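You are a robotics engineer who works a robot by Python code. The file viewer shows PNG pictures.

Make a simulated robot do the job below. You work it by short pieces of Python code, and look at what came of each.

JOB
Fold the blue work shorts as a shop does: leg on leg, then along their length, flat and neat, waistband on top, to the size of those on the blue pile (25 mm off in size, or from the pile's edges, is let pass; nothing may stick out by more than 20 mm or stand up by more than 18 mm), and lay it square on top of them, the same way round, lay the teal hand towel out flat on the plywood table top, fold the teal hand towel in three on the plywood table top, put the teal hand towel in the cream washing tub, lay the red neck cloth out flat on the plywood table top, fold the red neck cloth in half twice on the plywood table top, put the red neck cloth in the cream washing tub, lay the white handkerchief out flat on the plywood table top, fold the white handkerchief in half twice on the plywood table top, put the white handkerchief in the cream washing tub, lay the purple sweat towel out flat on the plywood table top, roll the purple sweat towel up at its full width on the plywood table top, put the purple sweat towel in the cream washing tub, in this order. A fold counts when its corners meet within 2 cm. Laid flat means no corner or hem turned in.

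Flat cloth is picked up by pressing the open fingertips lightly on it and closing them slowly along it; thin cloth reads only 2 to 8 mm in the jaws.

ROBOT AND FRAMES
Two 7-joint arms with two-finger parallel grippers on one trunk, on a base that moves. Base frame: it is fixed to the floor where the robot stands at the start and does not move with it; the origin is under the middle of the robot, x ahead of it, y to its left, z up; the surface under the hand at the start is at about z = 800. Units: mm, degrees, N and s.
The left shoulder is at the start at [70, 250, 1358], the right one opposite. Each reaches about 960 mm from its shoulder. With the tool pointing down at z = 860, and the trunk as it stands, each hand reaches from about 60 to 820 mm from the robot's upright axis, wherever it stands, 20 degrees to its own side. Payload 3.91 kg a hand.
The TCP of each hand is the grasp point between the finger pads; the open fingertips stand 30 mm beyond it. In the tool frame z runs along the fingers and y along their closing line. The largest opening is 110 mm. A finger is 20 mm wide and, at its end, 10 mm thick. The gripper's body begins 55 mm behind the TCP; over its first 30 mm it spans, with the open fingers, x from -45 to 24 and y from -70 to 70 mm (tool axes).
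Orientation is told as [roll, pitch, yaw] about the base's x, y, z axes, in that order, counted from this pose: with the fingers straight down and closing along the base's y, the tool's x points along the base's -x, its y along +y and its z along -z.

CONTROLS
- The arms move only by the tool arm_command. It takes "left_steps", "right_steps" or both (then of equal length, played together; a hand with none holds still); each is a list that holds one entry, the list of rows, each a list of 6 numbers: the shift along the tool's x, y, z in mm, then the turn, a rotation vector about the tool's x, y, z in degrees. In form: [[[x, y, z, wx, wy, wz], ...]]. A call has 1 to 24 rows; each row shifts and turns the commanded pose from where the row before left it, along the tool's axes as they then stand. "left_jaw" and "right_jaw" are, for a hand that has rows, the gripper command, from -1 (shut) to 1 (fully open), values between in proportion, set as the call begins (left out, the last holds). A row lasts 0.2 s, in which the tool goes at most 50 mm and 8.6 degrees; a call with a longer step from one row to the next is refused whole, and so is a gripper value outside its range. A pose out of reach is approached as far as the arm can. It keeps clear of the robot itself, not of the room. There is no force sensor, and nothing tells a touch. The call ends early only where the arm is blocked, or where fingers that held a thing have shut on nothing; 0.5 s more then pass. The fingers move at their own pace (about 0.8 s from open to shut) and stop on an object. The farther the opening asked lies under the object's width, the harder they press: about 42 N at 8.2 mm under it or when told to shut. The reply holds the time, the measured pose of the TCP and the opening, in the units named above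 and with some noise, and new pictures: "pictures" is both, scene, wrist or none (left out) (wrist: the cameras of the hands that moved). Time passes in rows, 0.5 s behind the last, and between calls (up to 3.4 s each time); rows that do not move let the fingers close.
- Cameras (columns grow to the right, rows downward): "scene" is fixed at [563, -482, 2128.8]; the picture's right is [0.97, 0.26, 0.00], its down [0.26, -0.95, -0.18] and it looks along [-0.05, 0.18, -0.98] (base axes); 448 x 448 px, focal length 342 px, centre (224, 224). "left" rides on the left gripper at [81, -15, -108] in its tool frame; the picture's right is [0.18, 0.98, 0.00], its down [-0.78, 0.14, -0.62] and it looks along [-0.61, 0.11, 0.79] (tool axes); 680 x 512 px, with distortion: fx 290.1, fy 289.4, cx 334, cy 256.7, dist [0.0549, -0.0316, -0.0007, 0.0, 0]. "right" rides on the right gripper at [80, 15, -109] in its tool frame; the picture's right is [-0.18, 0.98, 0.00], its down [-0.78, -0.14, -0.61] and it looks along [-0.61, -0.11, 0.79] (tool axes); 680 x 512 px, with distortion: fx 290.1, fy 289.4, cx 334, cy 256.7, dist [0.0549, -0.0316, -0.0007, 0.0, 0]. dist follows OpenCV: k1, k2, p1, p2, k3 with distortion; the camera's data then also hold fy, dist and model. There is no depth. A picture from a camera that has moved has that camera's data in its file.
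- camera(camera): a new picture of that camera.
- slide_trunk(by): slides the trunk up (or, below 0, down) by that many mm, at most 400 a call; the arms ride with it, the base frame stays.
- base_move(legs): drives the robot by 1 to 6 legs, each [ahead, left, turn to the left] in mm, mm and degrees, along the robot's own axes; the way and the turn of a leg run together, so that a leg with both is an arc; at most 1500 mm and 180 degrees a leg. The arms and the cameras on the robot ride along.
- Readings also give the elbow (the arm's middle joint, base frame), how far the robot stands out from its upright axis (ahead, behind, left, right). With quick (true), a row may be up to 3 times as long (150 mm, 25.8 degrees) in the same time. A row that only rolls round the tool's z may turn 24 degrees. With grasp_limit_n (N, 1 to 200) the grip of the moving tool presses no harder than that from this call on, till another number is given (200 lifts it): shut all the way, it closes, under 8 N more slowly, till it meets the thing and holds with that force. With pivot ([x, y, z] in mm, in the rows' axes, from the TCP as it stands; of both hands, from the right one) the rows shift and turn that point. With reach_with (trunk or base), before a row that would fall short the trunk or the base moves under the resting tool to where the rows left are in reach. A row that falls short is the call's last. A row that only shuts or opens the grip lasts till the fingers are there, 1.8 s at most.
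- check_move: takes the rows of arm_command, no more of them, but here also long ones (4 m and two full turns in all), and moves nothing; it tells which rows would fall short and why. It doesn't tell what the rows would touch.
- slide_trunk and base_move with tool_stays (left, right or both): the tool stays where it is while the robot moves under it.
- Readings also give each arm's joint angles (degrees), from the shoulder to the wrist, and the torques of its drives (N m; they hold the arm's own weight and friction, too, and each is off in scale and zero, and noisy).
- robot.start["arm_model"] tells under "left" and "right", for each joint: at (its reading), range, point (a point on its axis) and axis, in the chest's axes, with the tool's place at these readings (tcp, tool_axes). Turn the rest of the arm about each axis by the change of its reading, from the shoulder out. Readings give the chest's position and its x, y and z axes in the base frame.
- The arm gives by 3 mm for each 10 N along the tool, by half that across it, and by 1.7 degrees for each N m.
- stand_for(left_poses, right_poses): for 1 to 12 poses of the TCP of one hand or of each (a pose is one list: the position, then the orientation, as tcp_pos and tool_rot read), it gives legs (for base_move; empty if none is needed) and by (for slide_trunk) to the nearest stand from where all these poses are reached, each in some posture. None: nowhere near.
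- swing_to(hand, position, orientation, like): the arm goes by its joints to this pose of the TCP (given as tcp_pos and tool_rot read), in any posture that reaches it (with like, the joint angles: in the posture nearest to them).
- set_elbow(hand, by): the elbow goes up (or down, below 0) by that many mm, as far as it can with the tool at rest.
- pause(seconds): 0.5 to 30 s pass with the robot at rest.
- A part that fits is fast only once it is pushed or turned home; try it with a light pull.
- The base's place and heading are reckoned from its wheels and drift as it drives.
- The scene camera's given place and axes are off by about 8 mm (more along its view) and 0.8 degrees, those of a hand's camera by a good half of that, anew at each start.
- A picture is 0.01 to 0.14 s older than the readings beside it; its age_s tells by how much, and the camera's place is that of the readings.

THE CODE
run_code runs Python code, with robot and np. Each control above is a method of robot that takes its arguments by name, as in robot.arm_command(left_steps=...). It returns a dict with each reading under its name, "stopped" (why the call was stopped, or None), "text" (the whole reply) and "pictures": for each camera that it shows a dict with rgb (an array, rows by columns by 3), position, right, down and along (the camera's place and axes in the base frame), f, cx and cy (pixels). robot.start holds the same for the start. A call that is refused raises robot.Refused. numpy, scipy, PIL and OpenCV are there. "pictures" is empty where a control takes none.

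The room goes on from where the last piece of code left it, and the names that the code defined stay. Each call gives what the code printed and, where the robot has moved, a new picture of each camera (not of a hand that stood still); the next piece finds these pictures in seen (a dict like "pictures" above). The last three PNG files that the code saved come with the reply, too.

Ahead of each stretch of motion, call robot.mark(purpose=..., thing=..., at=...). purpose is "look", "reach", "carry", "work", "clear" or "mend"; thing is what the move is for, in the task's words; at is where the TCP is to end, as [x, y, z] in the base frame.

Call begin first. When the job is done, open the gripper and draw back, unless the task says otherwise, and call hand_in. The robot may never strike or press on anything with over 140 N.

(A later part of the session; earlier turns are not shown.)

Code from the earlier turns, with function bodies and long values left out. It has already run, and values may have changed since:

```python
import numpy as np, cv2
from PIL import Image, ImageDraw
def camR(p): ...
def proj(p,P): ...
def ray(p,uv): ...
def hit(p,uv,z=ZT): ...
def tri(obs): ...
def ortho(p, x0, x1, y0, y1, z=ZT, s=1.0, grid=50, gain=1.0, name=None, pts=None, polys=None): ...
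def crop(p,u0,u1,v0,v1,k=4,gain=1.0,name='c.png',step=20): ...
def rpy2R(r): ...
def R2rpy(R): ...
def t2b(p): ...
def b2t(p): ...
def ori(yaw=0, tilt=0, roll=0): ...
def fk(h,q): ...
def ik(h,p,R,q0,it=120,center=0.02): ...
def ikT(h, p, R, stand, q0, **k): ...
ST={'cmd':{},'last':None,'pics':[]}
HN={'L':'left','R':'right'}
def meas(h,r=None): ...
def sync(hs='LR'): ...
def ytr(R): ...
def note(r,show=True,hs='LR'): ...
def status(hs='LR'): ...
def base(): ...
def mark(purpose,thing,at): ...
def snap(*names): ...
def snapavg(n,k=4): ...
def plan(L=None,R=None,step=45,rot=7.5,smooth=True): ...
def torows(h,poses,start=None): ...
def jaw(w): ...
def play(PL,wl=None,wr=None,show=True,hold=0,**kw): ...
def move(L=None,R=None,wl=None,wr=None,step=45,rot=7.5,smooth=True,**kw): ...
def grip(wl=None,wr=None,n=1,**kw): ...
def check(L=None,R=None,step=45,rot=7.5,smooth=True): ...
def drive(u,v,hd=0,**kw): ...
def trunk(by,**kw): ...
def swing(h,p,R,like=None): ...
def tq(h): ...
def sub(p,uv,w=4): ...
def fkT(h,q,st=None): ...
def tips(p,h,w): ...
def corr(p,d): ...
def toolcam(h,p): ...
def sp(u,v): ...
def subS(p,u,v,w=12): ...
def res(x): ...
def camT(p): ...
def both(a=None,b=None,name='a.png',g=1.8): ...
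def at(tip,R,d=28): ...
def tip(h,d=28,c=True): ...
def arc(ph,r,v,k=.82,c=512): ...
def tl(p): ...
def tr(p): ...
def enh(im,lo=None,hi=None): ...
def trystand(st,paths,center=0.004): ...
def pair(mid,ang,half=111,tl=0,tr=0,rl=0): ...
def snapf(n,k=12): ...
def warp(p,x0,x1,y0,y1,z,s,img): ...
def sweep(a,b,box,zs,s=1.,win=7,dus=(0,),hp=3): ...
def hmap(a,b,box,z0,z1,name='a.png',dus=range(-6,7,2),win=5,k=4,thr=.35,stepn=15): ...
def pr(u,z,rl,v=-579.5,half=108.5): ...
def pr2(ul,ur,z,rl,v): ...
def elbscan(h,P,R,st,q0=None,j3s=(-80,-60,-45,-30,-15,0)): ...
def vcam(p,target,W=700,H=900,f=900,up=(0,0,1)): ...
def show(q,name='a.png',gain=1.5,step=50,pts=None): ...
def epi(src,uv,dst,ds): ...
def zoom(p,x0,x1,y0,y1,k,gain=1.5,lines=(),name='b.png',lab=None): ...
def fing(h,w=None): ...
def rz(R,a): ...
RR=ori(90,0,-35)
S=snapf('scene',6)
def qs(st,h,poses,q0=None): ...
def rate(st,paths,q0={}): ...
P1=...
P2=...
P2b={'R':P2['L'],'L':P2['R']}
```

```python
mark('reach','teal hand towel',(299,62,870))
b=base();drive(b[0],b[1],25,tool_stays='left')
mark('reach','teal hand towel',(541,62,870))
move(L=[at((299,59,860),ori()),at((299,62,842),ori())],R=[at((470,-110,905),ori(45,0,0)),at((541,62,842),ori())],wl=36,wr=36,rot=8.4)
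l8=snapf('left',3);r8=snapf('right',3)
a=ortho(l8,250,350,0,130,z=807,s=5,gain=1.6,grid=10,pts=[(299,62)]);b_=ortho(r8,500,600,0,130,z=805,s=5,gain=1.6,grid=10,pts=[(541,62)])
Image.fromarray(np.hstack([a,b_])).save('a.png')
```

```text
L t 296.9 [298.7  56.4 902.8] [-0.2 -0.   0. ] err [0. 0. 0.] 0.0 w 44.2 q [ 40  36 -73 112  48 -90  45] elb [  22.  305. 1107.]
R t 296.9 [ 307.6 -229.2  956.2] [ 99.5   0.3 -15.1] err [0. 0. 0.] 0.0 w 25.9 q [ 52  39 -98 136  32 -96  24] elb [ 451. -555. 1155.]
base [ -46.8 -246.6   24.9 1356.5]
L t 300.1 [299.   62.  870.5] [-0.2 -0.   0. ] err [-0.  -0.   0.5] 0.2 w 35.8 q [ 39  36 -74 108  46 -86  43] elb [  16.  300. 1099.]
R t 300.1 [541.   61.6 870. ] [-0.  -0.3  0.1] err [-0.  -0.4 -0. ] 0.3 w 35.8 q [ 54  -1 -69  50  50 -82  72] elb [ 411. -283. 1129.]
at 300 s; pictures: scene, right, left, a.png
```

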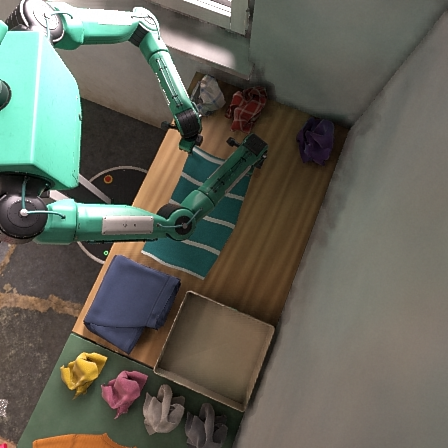

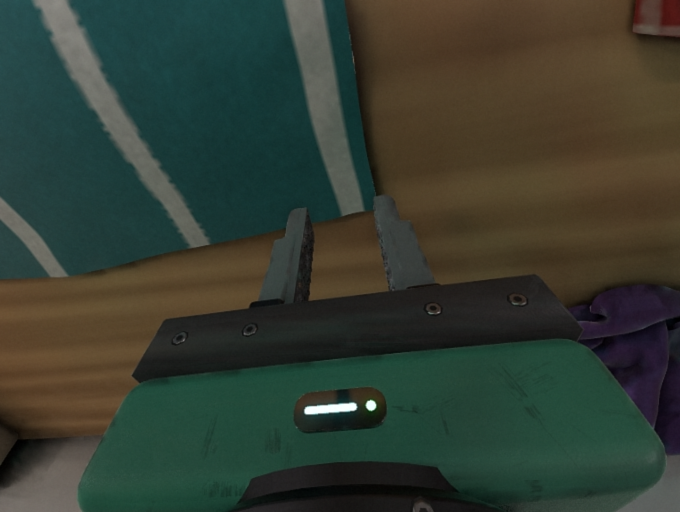

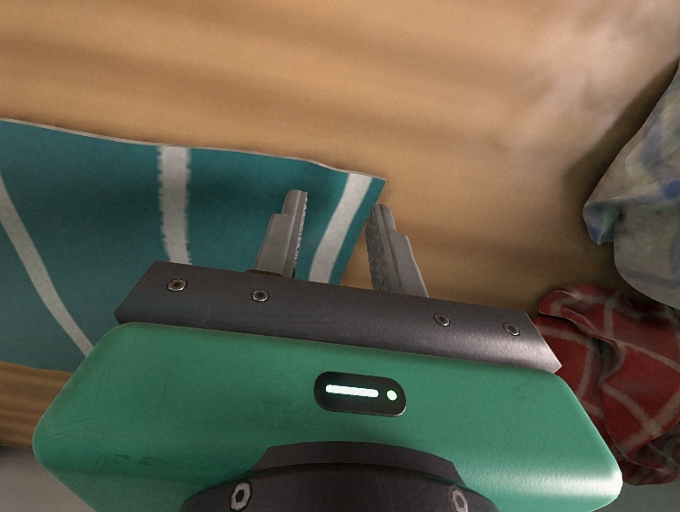

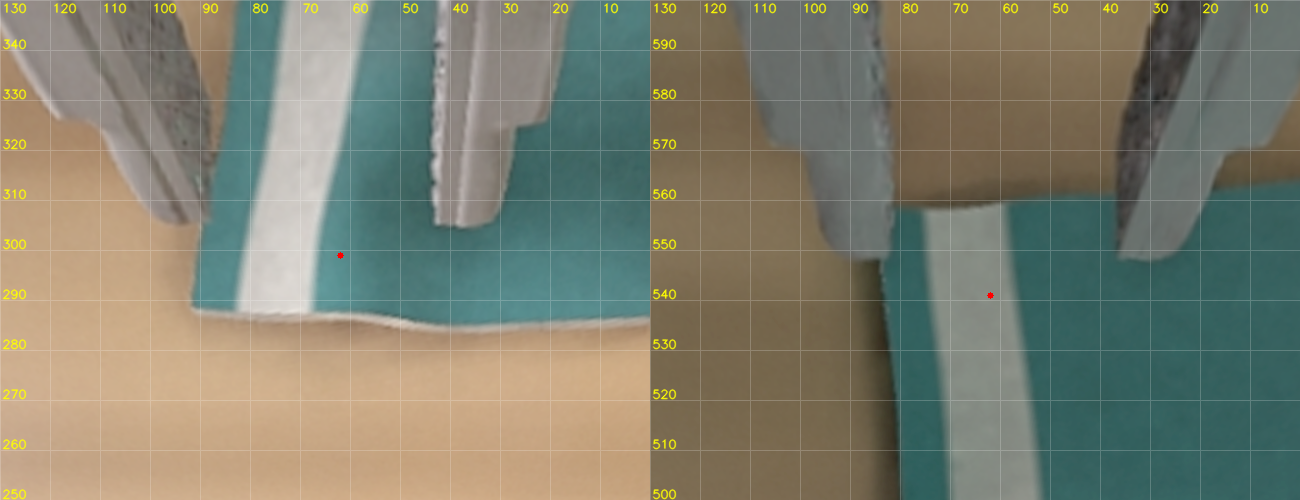

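```python
ZL,ZR=804.5,802
pl=np.array([301,65]);pr_=np.array([544,58])
move(L=[at((*pl,818),ori()),at((*pl,ZL),ori())],R=[at((*pr_,816),ori()),at((*pr_,ZR),ori())],step=[30,14])
play({'L':[at((pl[0],pl[1]-d,ZL),ori()) for d in (5,11,15)],'R':[at((pr_[0],pr_[1]-d,ZR),ori()) for d in (5,11,15)]},wl=0,wr=0,hold=2,grasp_limit_n=40)
both()
```

```text
L t 301.0 [301.1  65.7 835.1] [-0.1  0.2  0. ] err [0.1 0.7 2.6] 0.2 w 35.8 q [ 37  35 -75 103  44 -82  41] elb [  13.  291. 1089.]
R t 301.0 [543.9  59.7 834.5] [ 0.1 -0.   0. ] err [-0.1  1.7  4.5] 0.1 w 35.8 q [ 53  -3 -69  43  48 -77  69] elb [ 397. -270. 1123.]
L t 302.3 [301.6  51.2 835.7] [-0.   0.4  0. ] err [0.6 1.2 3.2] 0.4 w 4.2 q [ 36  34 -75 104  43 -83  42] elb [  18.  285. 1083.]
R t 302.3 [543.   46.1 834.7] [0.2 0.3 0.2] err [-1.   3.1  4.7] 0.4 w 7.0 q [ 52   0 -70  48  50 -77  70] elb [ 407. -291. 1117.]
at 302 s; pictures: scene, right, left, a.png
```

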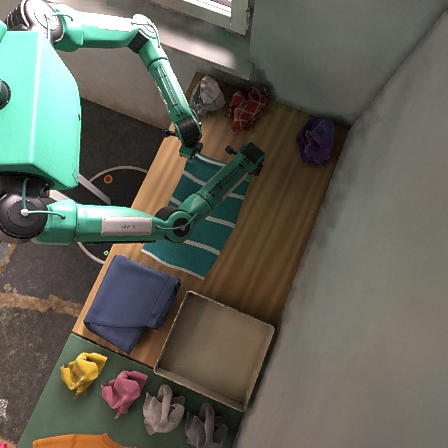

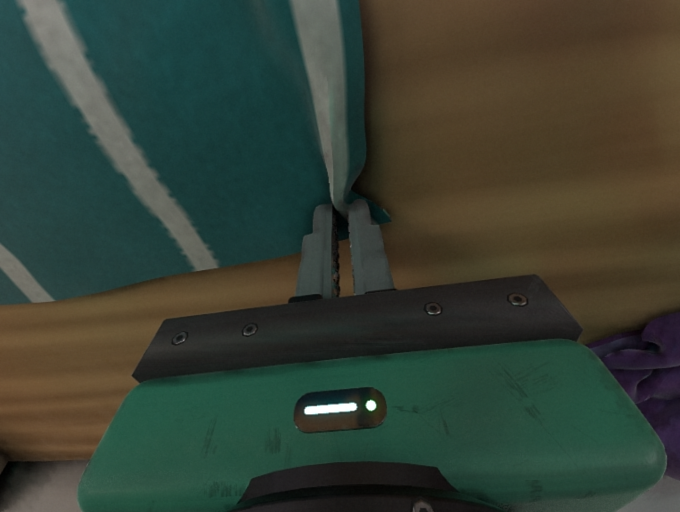

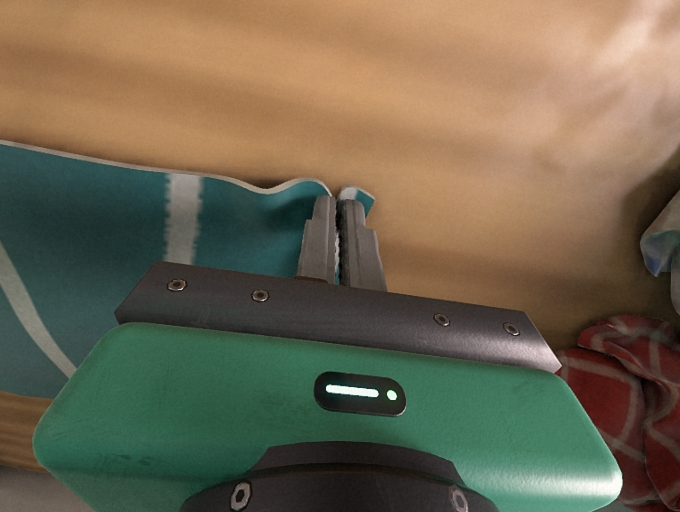

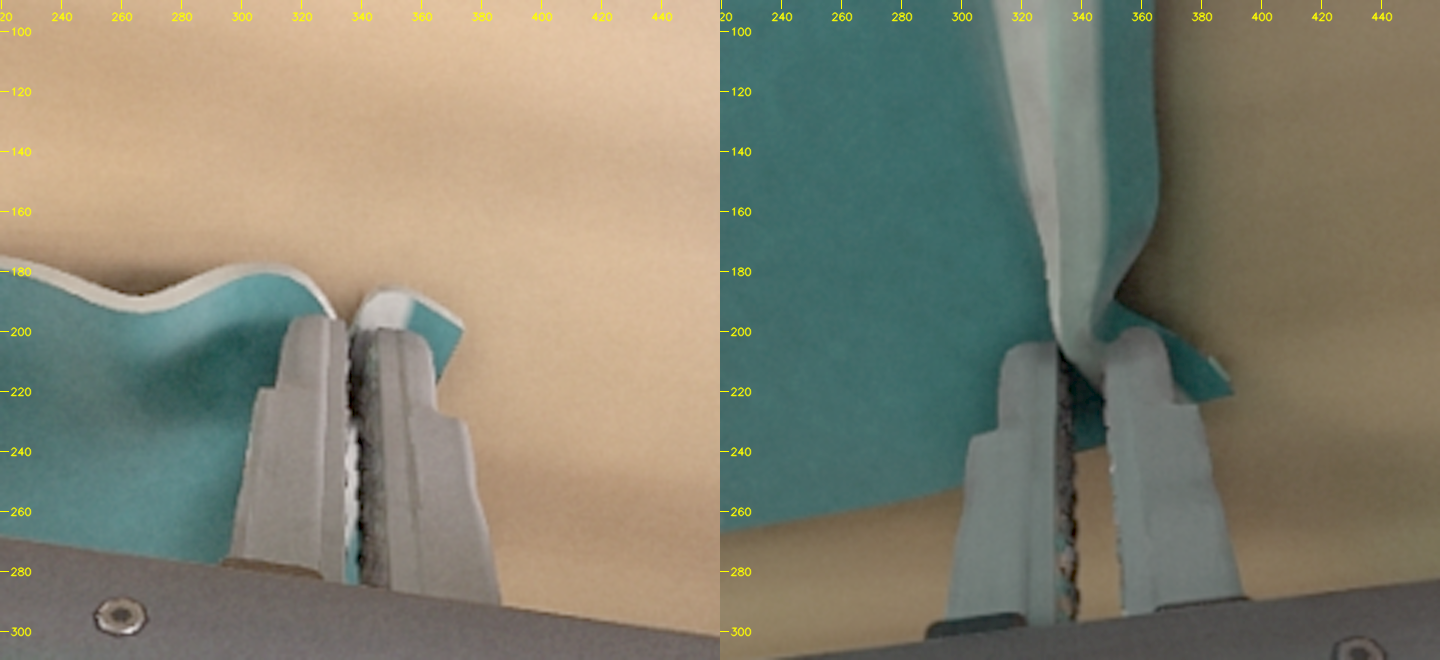

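```python
prof=[(0.07,35,0),(0.27,70,3),(0.5,80,8),(0.73,50,13),(0.9,25,17),(1,16,18)]
def foldpath(p0,p1,z0,prof,Rf):
    p0=np.array(p0,float);p1=np.array(p1,float)
    return [at((*(p0+(p1-p0)*s),z0+h),Rf(a)) for s,h,a in prof]
wl=foldpath((301,50),(305,-188),804,prof,lambda a:ori(0,0,a))
wr=foldpath((544,44),(553,-194),802,prof,lambda a:ori(0,0,a))
mark('work','teal hand towel',wr[-1][0])
move(L=wl,R=wr,step=[25,38,42,42,35,22])
l8=snapf('left',3);r8=snapf('right',3);S=snapf('scene',4)
a=ortho(l8,250,400,-320,-40,z=810,s=2.6,gain=1.6,grid=20);b_=ortho(r8,450,600,-320,-40,z=808,s=2.6,gain=1.6,grid=20)
Image.fromarray(np.vstack([b_,a])).save('a.png')
```

```text
L t 304.6 [ 306.  -198.1  847.5] [ 0.2  0.1 18.3] err [ 1.  -1.4  0.9] 0.4 w 3.5 q [  37   -2  -91   90   30 -108   66] elb [ 148.   79. 1038.]
R t 304.6 [ 552.9 -202.8  845.5] [ 0.  -0.2 18.3] err [-0.1 -0.1  0.9] 0.4 w 3.5 q [ 34  41 -60  91  58 -64  65] elb [ 397. -591. 1104.]
at 305 s; pictures: scene, right, left, a.png
```

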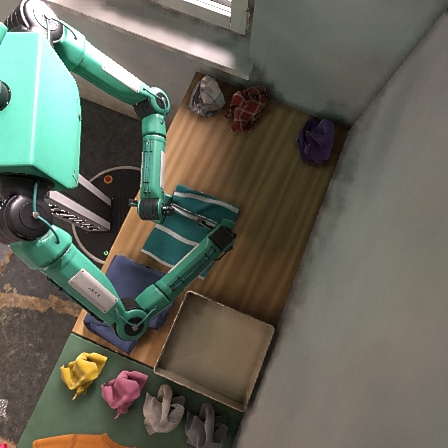

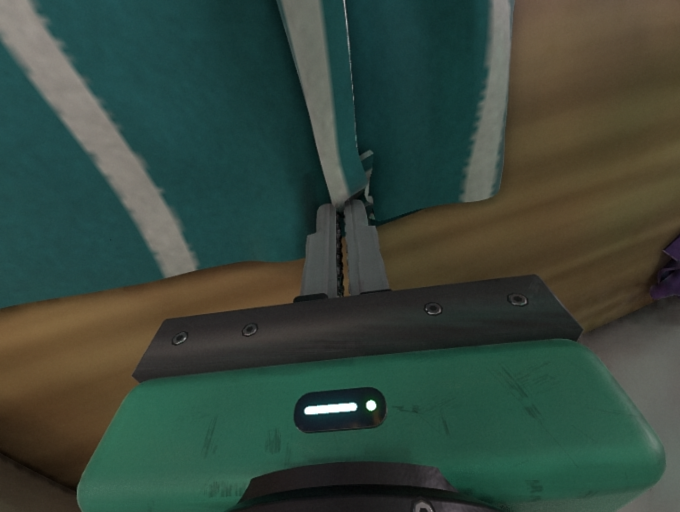

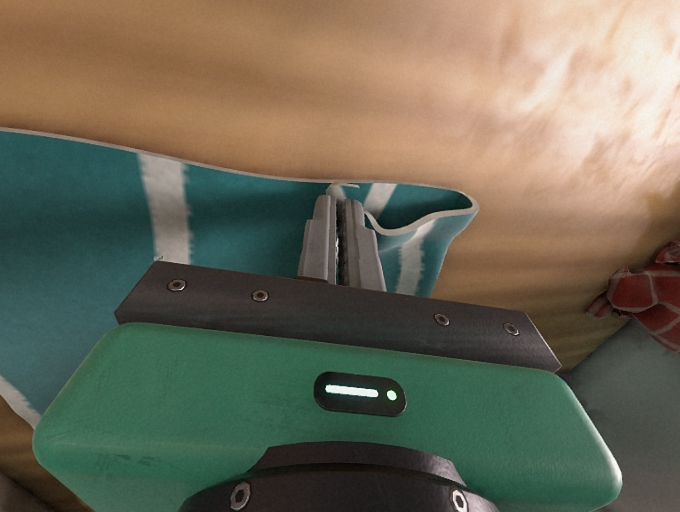

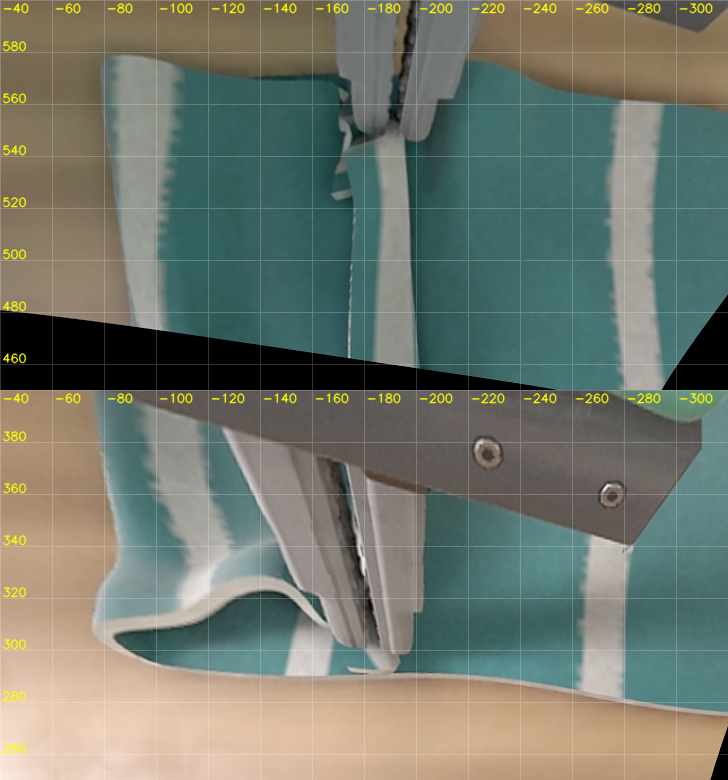

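```python
ortho(S,200,660,-460,40,z=808,s=2,gain=1.4,name='a.png',pts=[tip('L'),tip('R')])
crop(l8,240,520,140,310,k=4,gain=1.6,name='b.png')
```

```text
at 305 s; pictures: a.png, b.png
```

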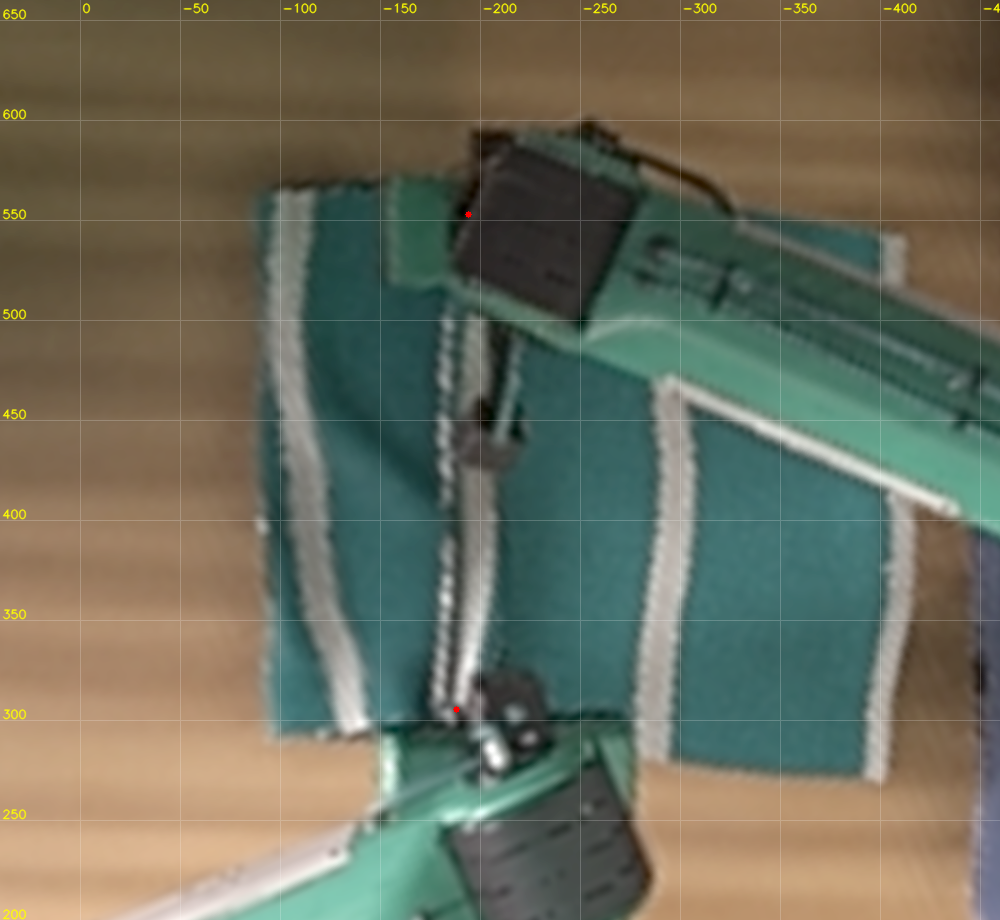

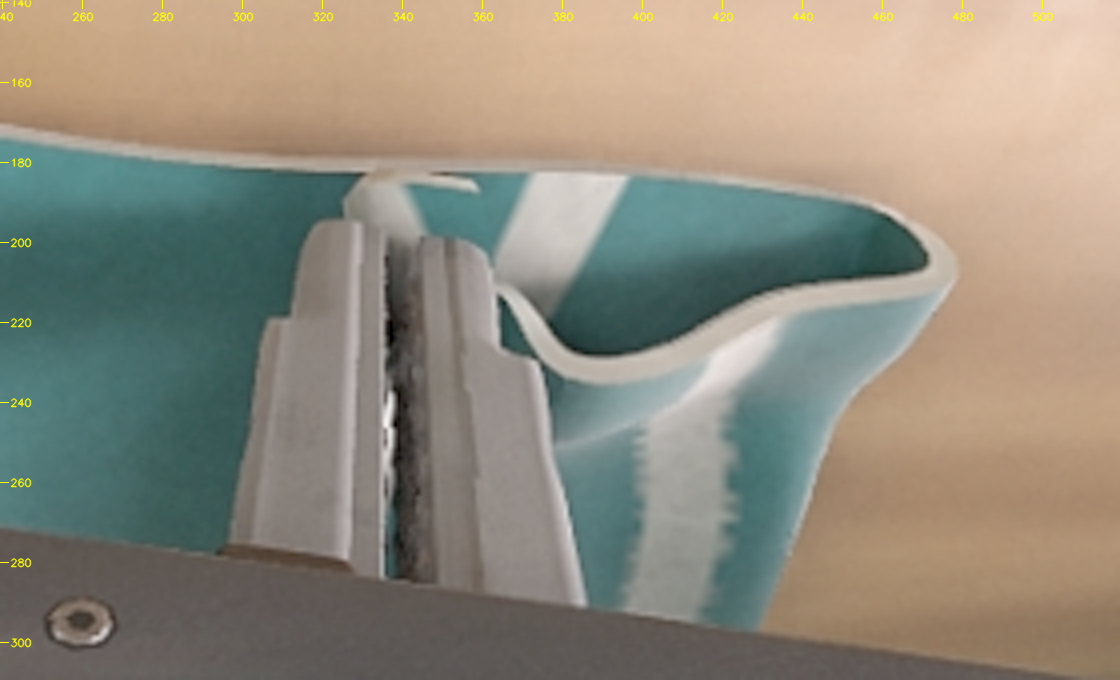

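```python
mark('mend','teal hand towel',(553,-185,846))
pL=[(304,-145,865,12),(302,-85,922,4),(301,-45,903,0),(302,-85,885,6),(303,-140,845,14),(304,-170,821,18)]
pR=[(551,-152,860,12),(548,-92,912,4),(546,-58,898,0),(548,-98,882,6),(550,-153,843,14),(551,-185,819,18)]
move(L=[at(p[:3],ori(0,0,p[3])) for p in pL[:3]],R=[at(p[:3],ori(0,0,p[3])) for p in pR[:3]],step=36)
l9=snapf('left',1)
move(L=[at(p[:3],ori(0,0,p[3])) for p in pL[3:]],R=[at(p[:3],ori(0,0,p[3])) for p in pR[3:]],step=[30,30,20])
l8=snapf('left',3);r8=snapf('right',3);S=snapf('scene',4)
ortho(S,200,660,-460,40,z=808,s=2,gain=1.4,name='a.png',pts=[tip('L'),tip('R')])
Image.fromarray(np.vstack([crop(p,140,560,90,310,k=2,gain=1.6,name=None) for p in (l9,l8)])).save('b.png')
```

```text
L t 307.0 [301.3 -44.7 930.8] [-0.1 -0.   0. ] err [ 0.3  0.3 -0.2] 0.1 w 3.2 q [ 49  26 -84 114  51 -93  61] elb [ 103.  269. 1115.]
R t 307.0 [546.  -56.7 926.3] [-0.1 -0.1  0.3] err [-0.   1.3  0.3] 0.3 w 3.2 q [ 52  19 -67  80  53 -91  78] elb [ 448. -418. 1124.]
L t 308.8 [ 304.5 -180.2  847.6] [ 0.1  0.3 18.1] err [ 0.5 -1.5 -0. ] 0.3 w 3.2 q [  44    0  -97   92   37 -104   71] elb [ 173.  108. 1066.]
R t 308.8 [ 551.9 -193.9  846.5] [-0.1 -0.  18.1] err [ 0.9 -0.3  0.9] 0.1 w 3.5 q [ 35  40 -60  91  57 -64  66] elb [ 398. -583. 1101.]
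at 309 s; pictures: scene, right, left, a.png, b.png
```

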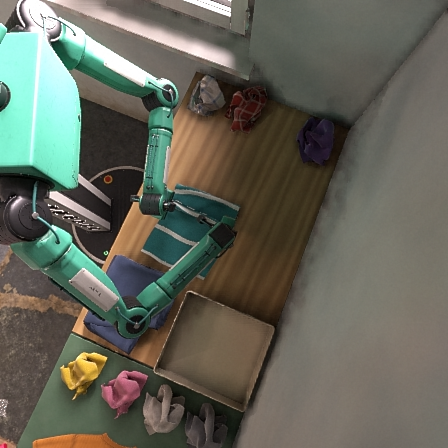

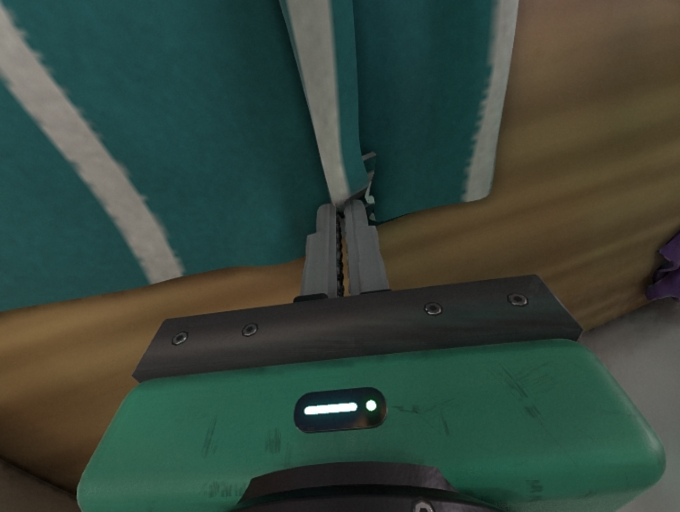

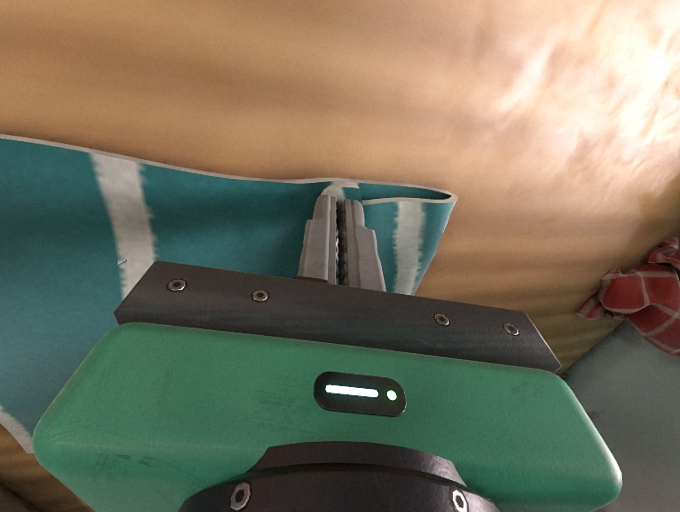

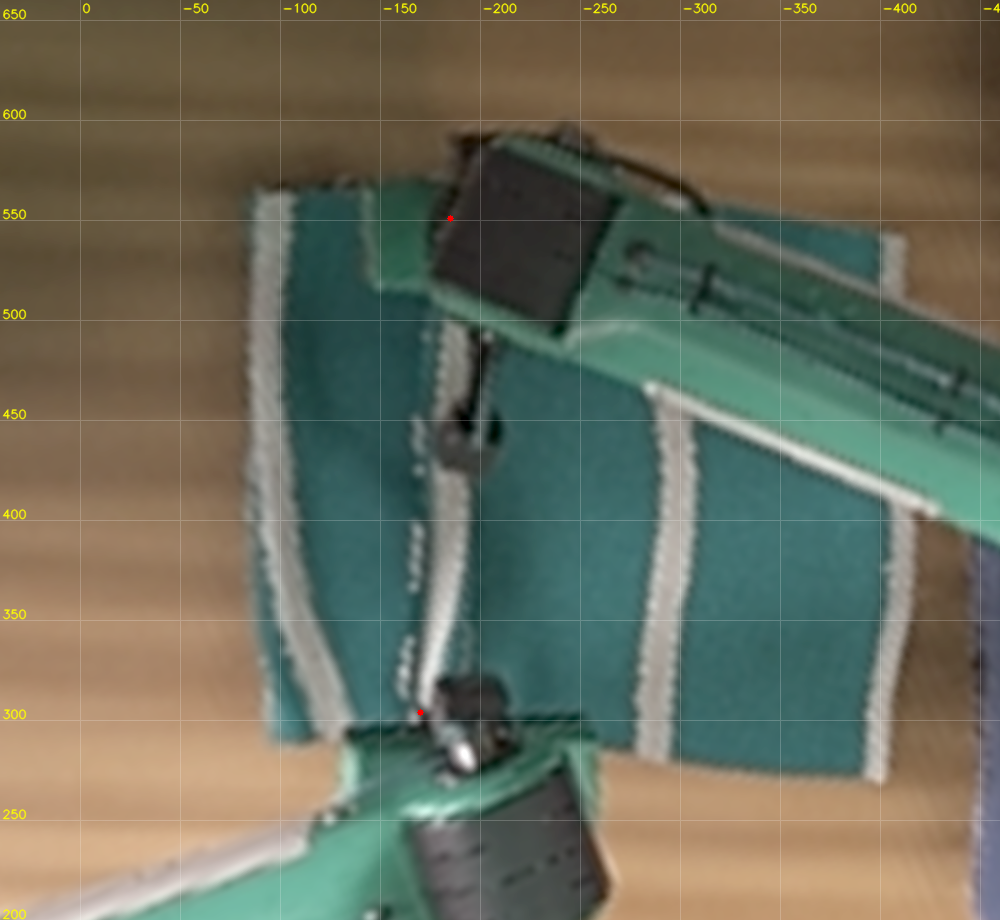

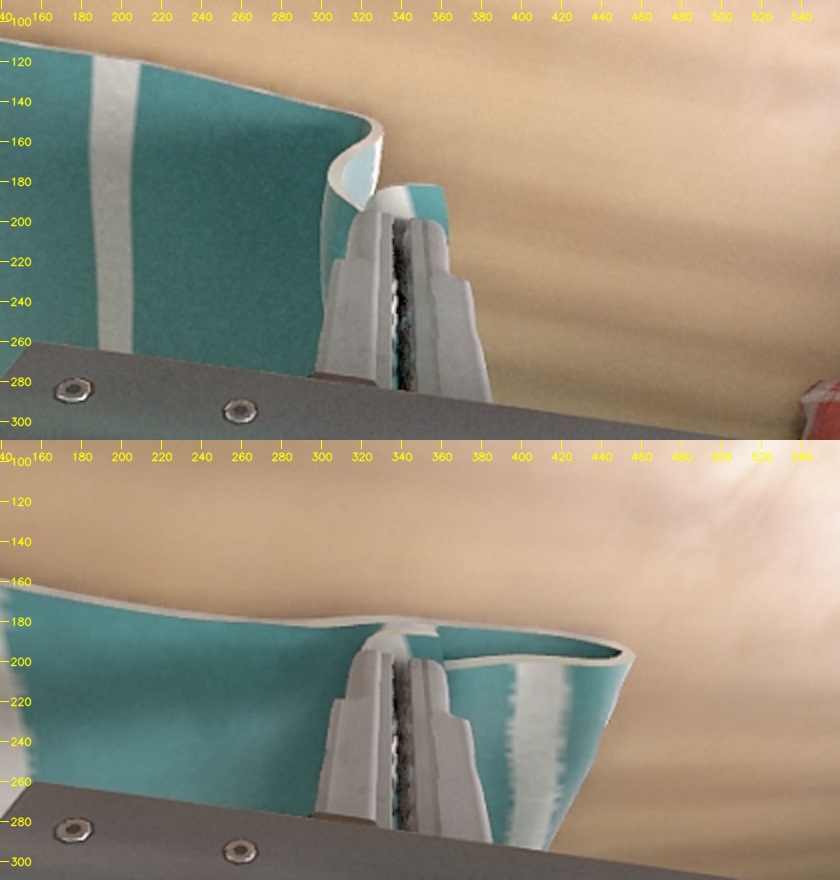

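```python
l8=snapf('left',8);r8=snapf('right',8)
Image.fromarray(np.vstack([crop(l8,220,480,150,300,k=5,gain=1.8,name=None),crop(l9,220,480,130,280,k=5,gain=1.8,name=None)])).save('a.png')
crop(r8,220,540,0,260,k=4,gain=2,name='b.png')
for nm,p,uvs in [('l8',l8,[(455,197),(410,201),(148,172),(345,181)]),('l9',l9,[(328,152),(197,119)])]:
    for uv in uvs: print(nm,uv,hit(p,uv,808).round(),hit(p,uv,820).round())
```

```text
l8 (455, 197) [299. -82. 808.] [292. -95. 820.]
l8 (410, 201) [ 302. -117.  808.] [ 295. -126.  820.]
l8 (148, 172) [ 290. -261.  808.] [ 284. -258.  820.]
l8 (345, 181) [ 290. -165.  808.] [ 284. -171.  820.]
l9 (328, 152) [299. -52. 808.] [295. -53. 820.]
l9 (197, 119) [ 293. -153.  808.] [ 289. -148.  820.]
at 309 s; pictures: a.png, b.png
```

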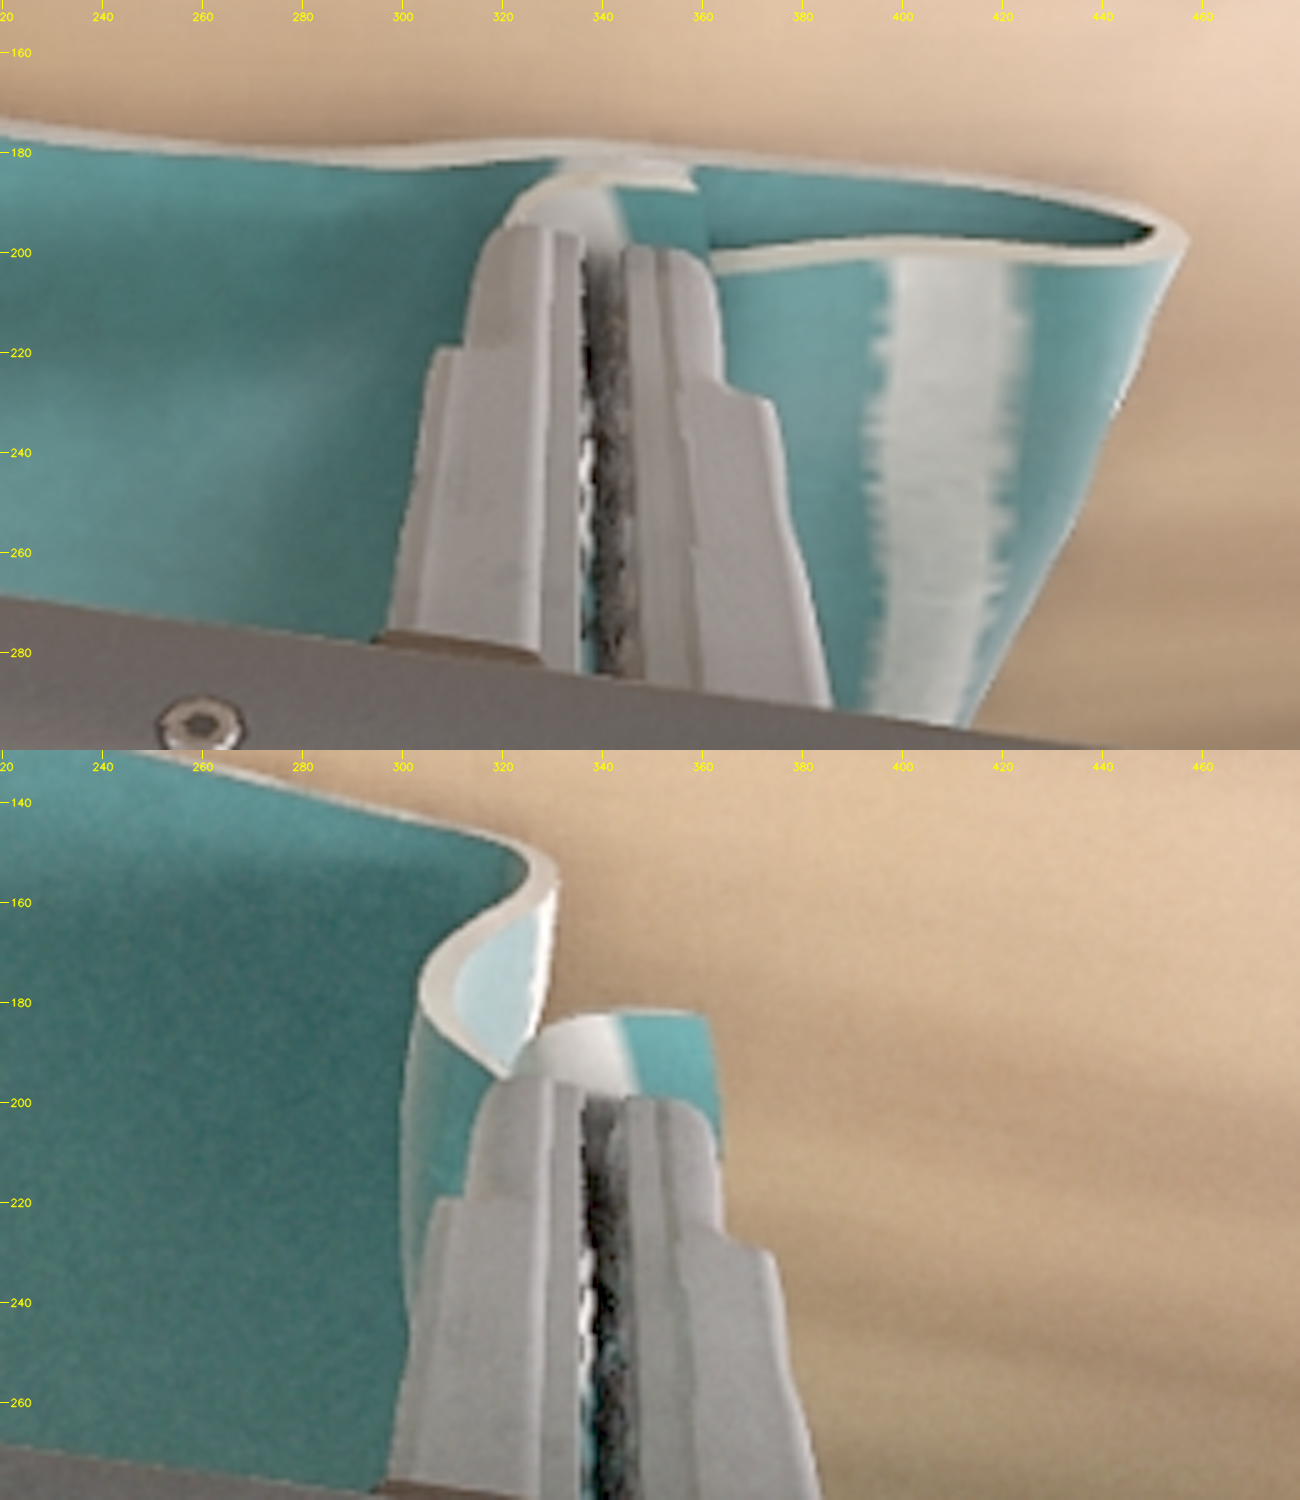

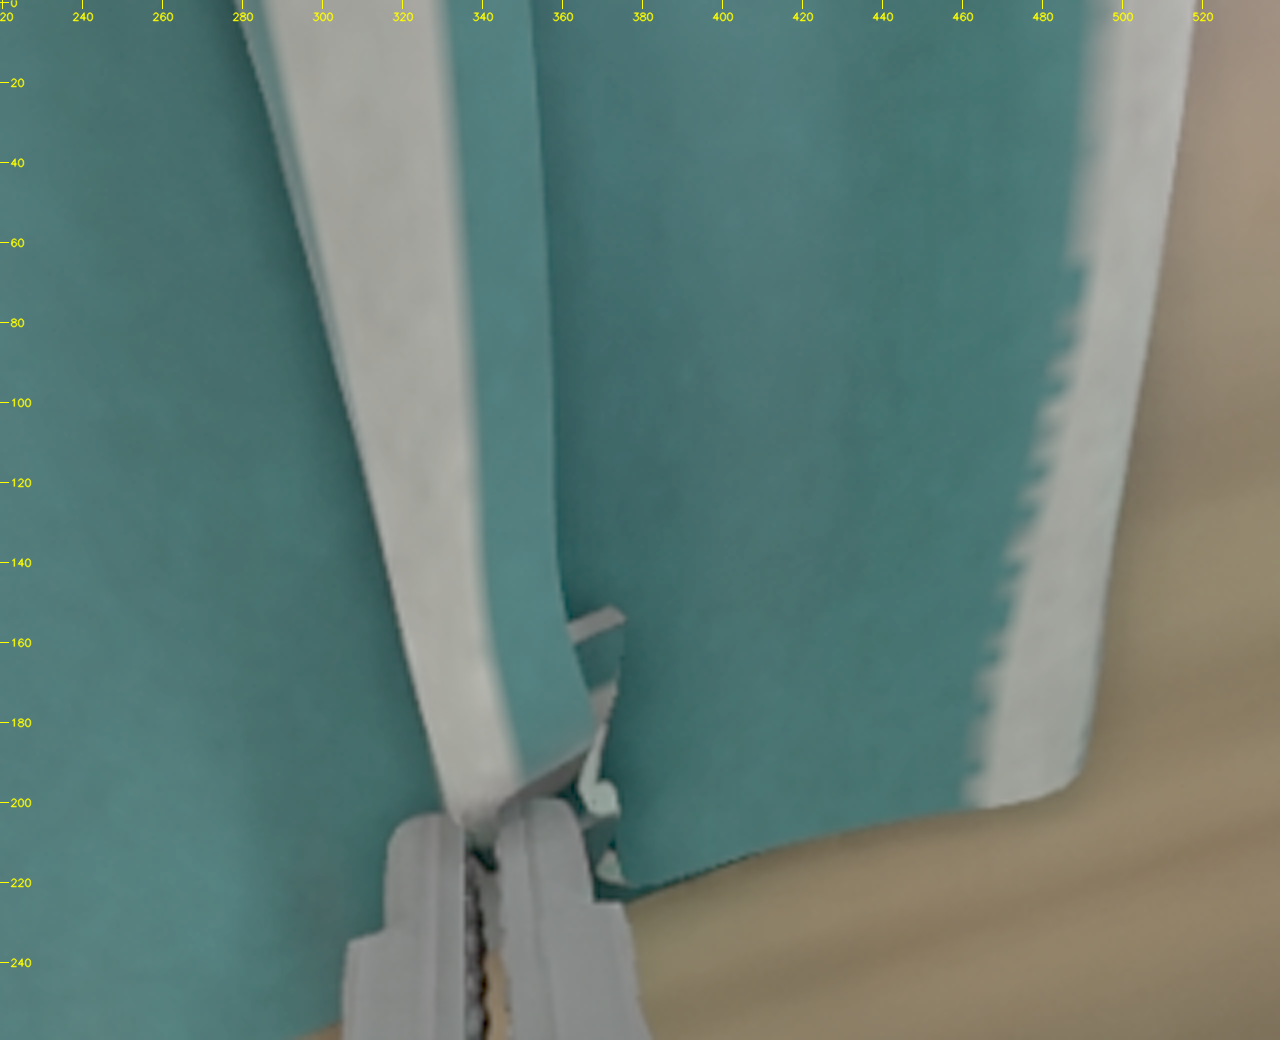

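```python
pL=[(303,-135,865,12),(302,-80,922,6),(301,-25,885,5),(302,-70,892,14),(303,-115,856,20),(304,-142,828,22)]
pR=[(551,-160,850,16),(549,-115,885,10),(547,-85,885,8),(548,-115,872,14),(550,-158,845,22),(551,-186,824,28)]
move(L=[at(p[:3],ori(0,0,p[3])) for p in pL],R=[at(p[:3],ori(0,0,p[3])) for p in pR],step=[38,38,30,30,30,20])
l8=snapf('left',3);r8=snapf('right',3);S=snapf('scene',4)
ortho(S,200,660,-460,40,z=808,s=2,gain=1.4,name='a.png',pts=[tip('L'),tip('R')])
Image.fromarray(np.vstack([crop(p,140,560,90,310,k=2,gain=1.8,name=None) for p in (l8,r8)])).save('b.png')
```

```text
L t 311.7 [ 305.1 -153.1  854.7] [ 0.   0.3 21.9] err [ 1.1 -0.6  0.7] 0.3 w 3.2 q [  48    1 -100   94   40 -105   73] elb [ 185.  125. 1084.]
R t 311.7 [ 551.  -198.3  848.6] [-0.2 -0.5 27.9] err [-0.   0.9 -0.1] 0.4 w 3.2 q [ 31  43 -56  92  64 -55  59] elb [ 383. -608. 1099.]
at 312 s; pictures: scene, right, left, a.png, b.png
```

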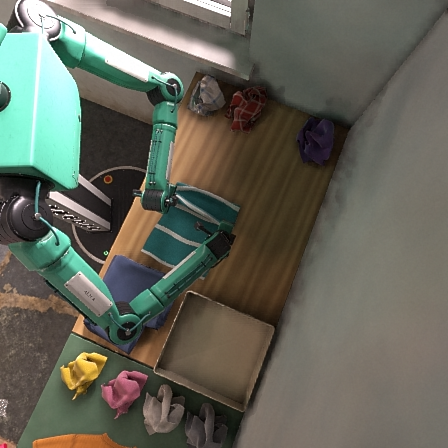

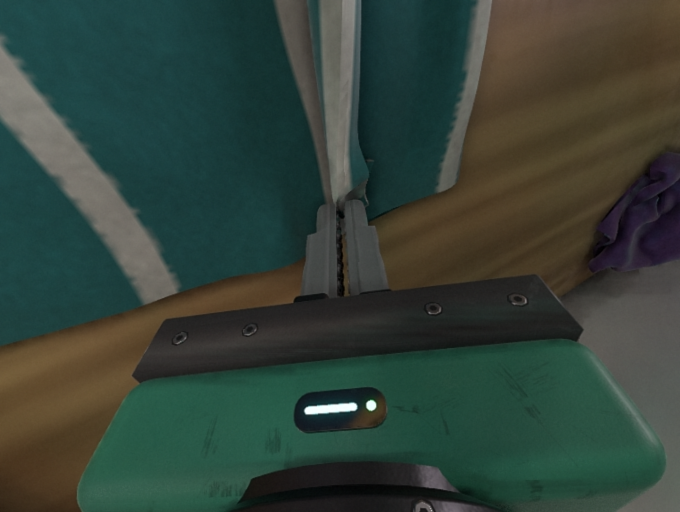

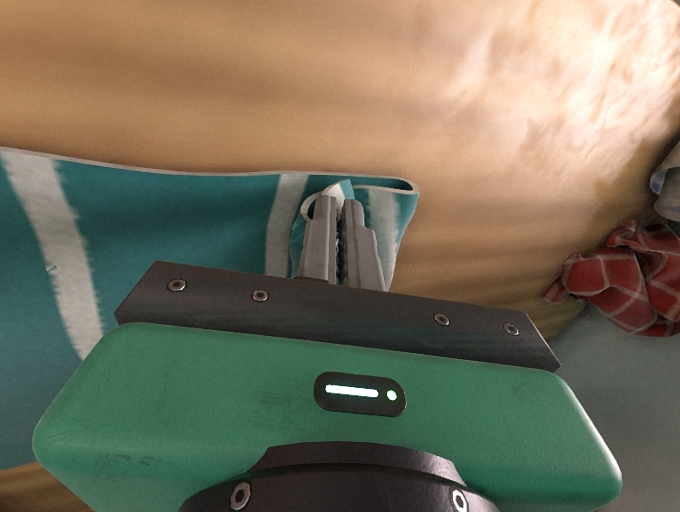

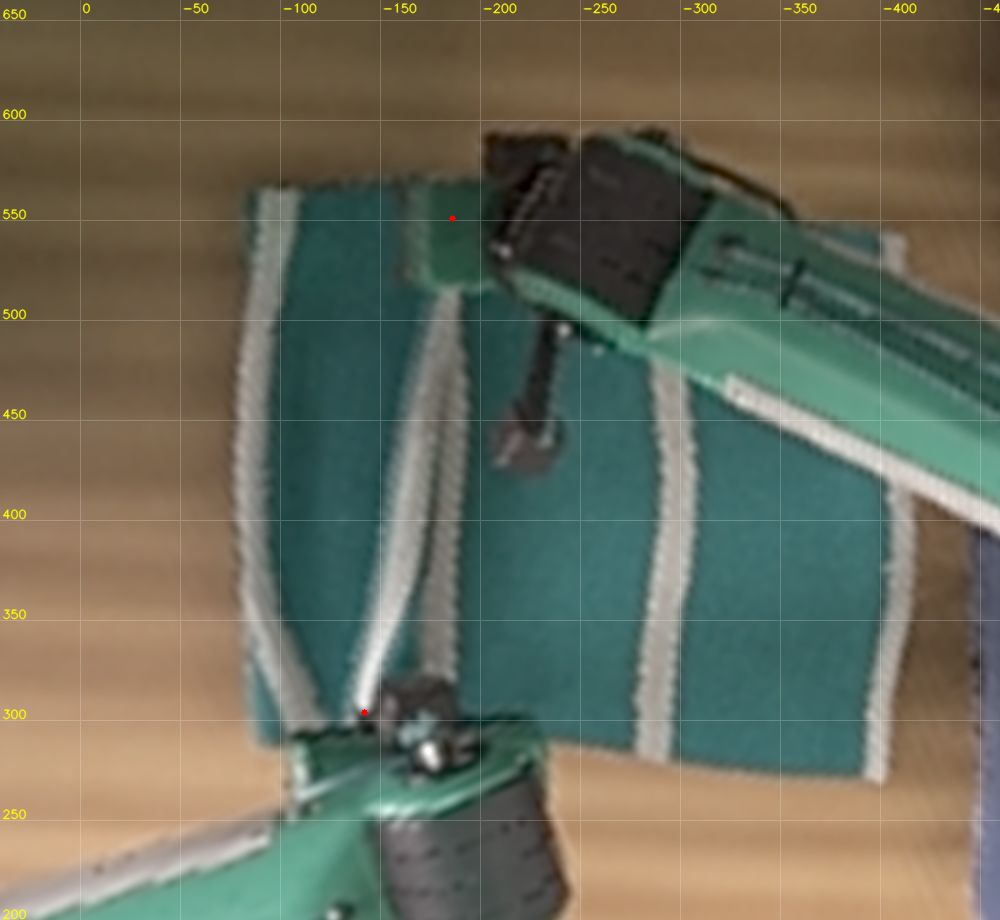

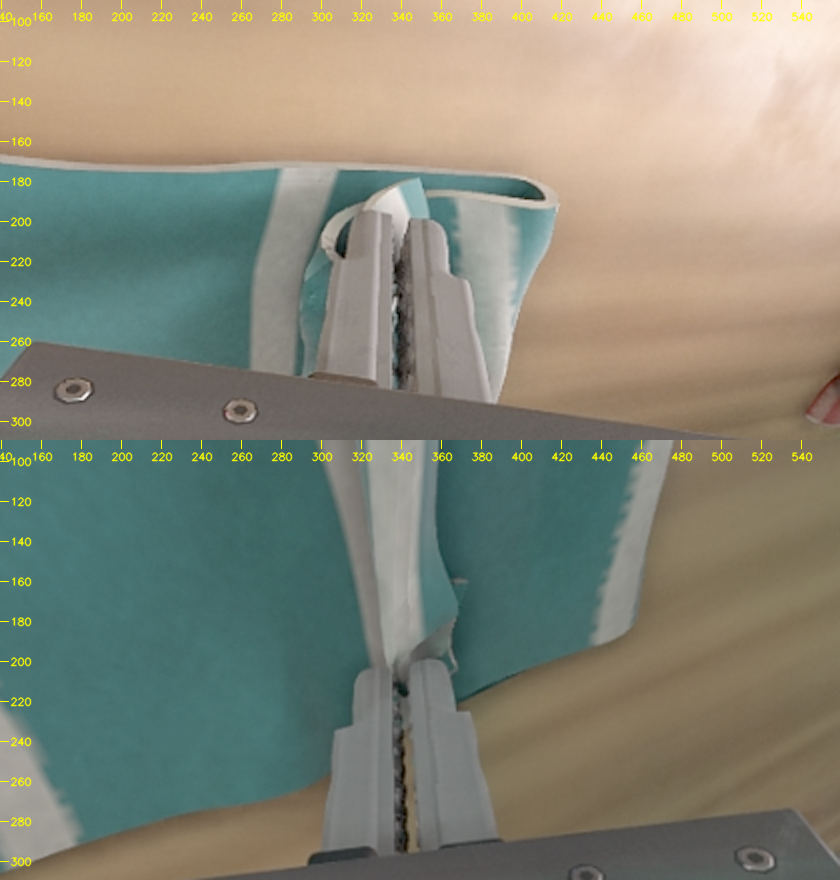

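```python
mark('clear','teal hand towel',(551,-235,880))
play({'L':[at((304,v,z),ori(0,0,a)) for v,z,a in [(-143,828,20),(-148,826,16),(-160,824,12),(-180,822,8),(-205,822,5),(-228,826,3)]],
      'R':[at((551,v,z),ori(0,0,a)) for v,z,a in [(-187,824,25),(-190,823,19),(-197,821,13),(-210,820,8),(-226,820,5),(-242,824,3)]]},wl=30,wr=30)
move(L=[at((303,-245,865),ori())],R=[at((551,-255,865),ori())],step=40)
l8=snapf('left',3);r8=snapf('right',3);S=snapf('scene',4)
ortho(S,200,660,-460,40,z=808,s=2,gain=1.4,name='a.png')
Image.fromarray(np.vstack([crop(p,200,620,40,310,k=2,gain=1.8,name=None) for p in (l8,r8)])).save('b.png')
```

```text
L t 313.8 [ 304.4 -230.4  853.8] [-0.1 -0.   3.3] err [ 0.4 -1.  -0.2] 0.3 w 30.1 q [ 44   0 -95  94  42 -92  72] elb [ 173.  106. 1065.]
R t 313.8 [ 552.1 -242.9  851.8] [0.  0.2 3.3] err [ 1.1  0.6 -0.2] 0.4 w 30.1 q [ 38  42 -63  93  53 -77  70] elb [ 410. -589. 1116.]
L t 314.8 [ 302.7 -245.2  892.4] [0.  0.  0.3] err [-0.3 -0.2 -0.6] 0.3 w 30.1 q [ 44  -1 -93  98  44 -95  73] elb [ 178.  104. 1070.]
R t 314.8 [ 552.5 -255.   892.6] [-0.  -0.1  0.2] err [ 1.5  0.  -0.4] 0.2 w 30.1 q [ 41  44 -64  98  56 -84  72] elb [ 420. -599. 1136.]
at 315 s; pictures: scene, right, left, a.png, b.png
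```

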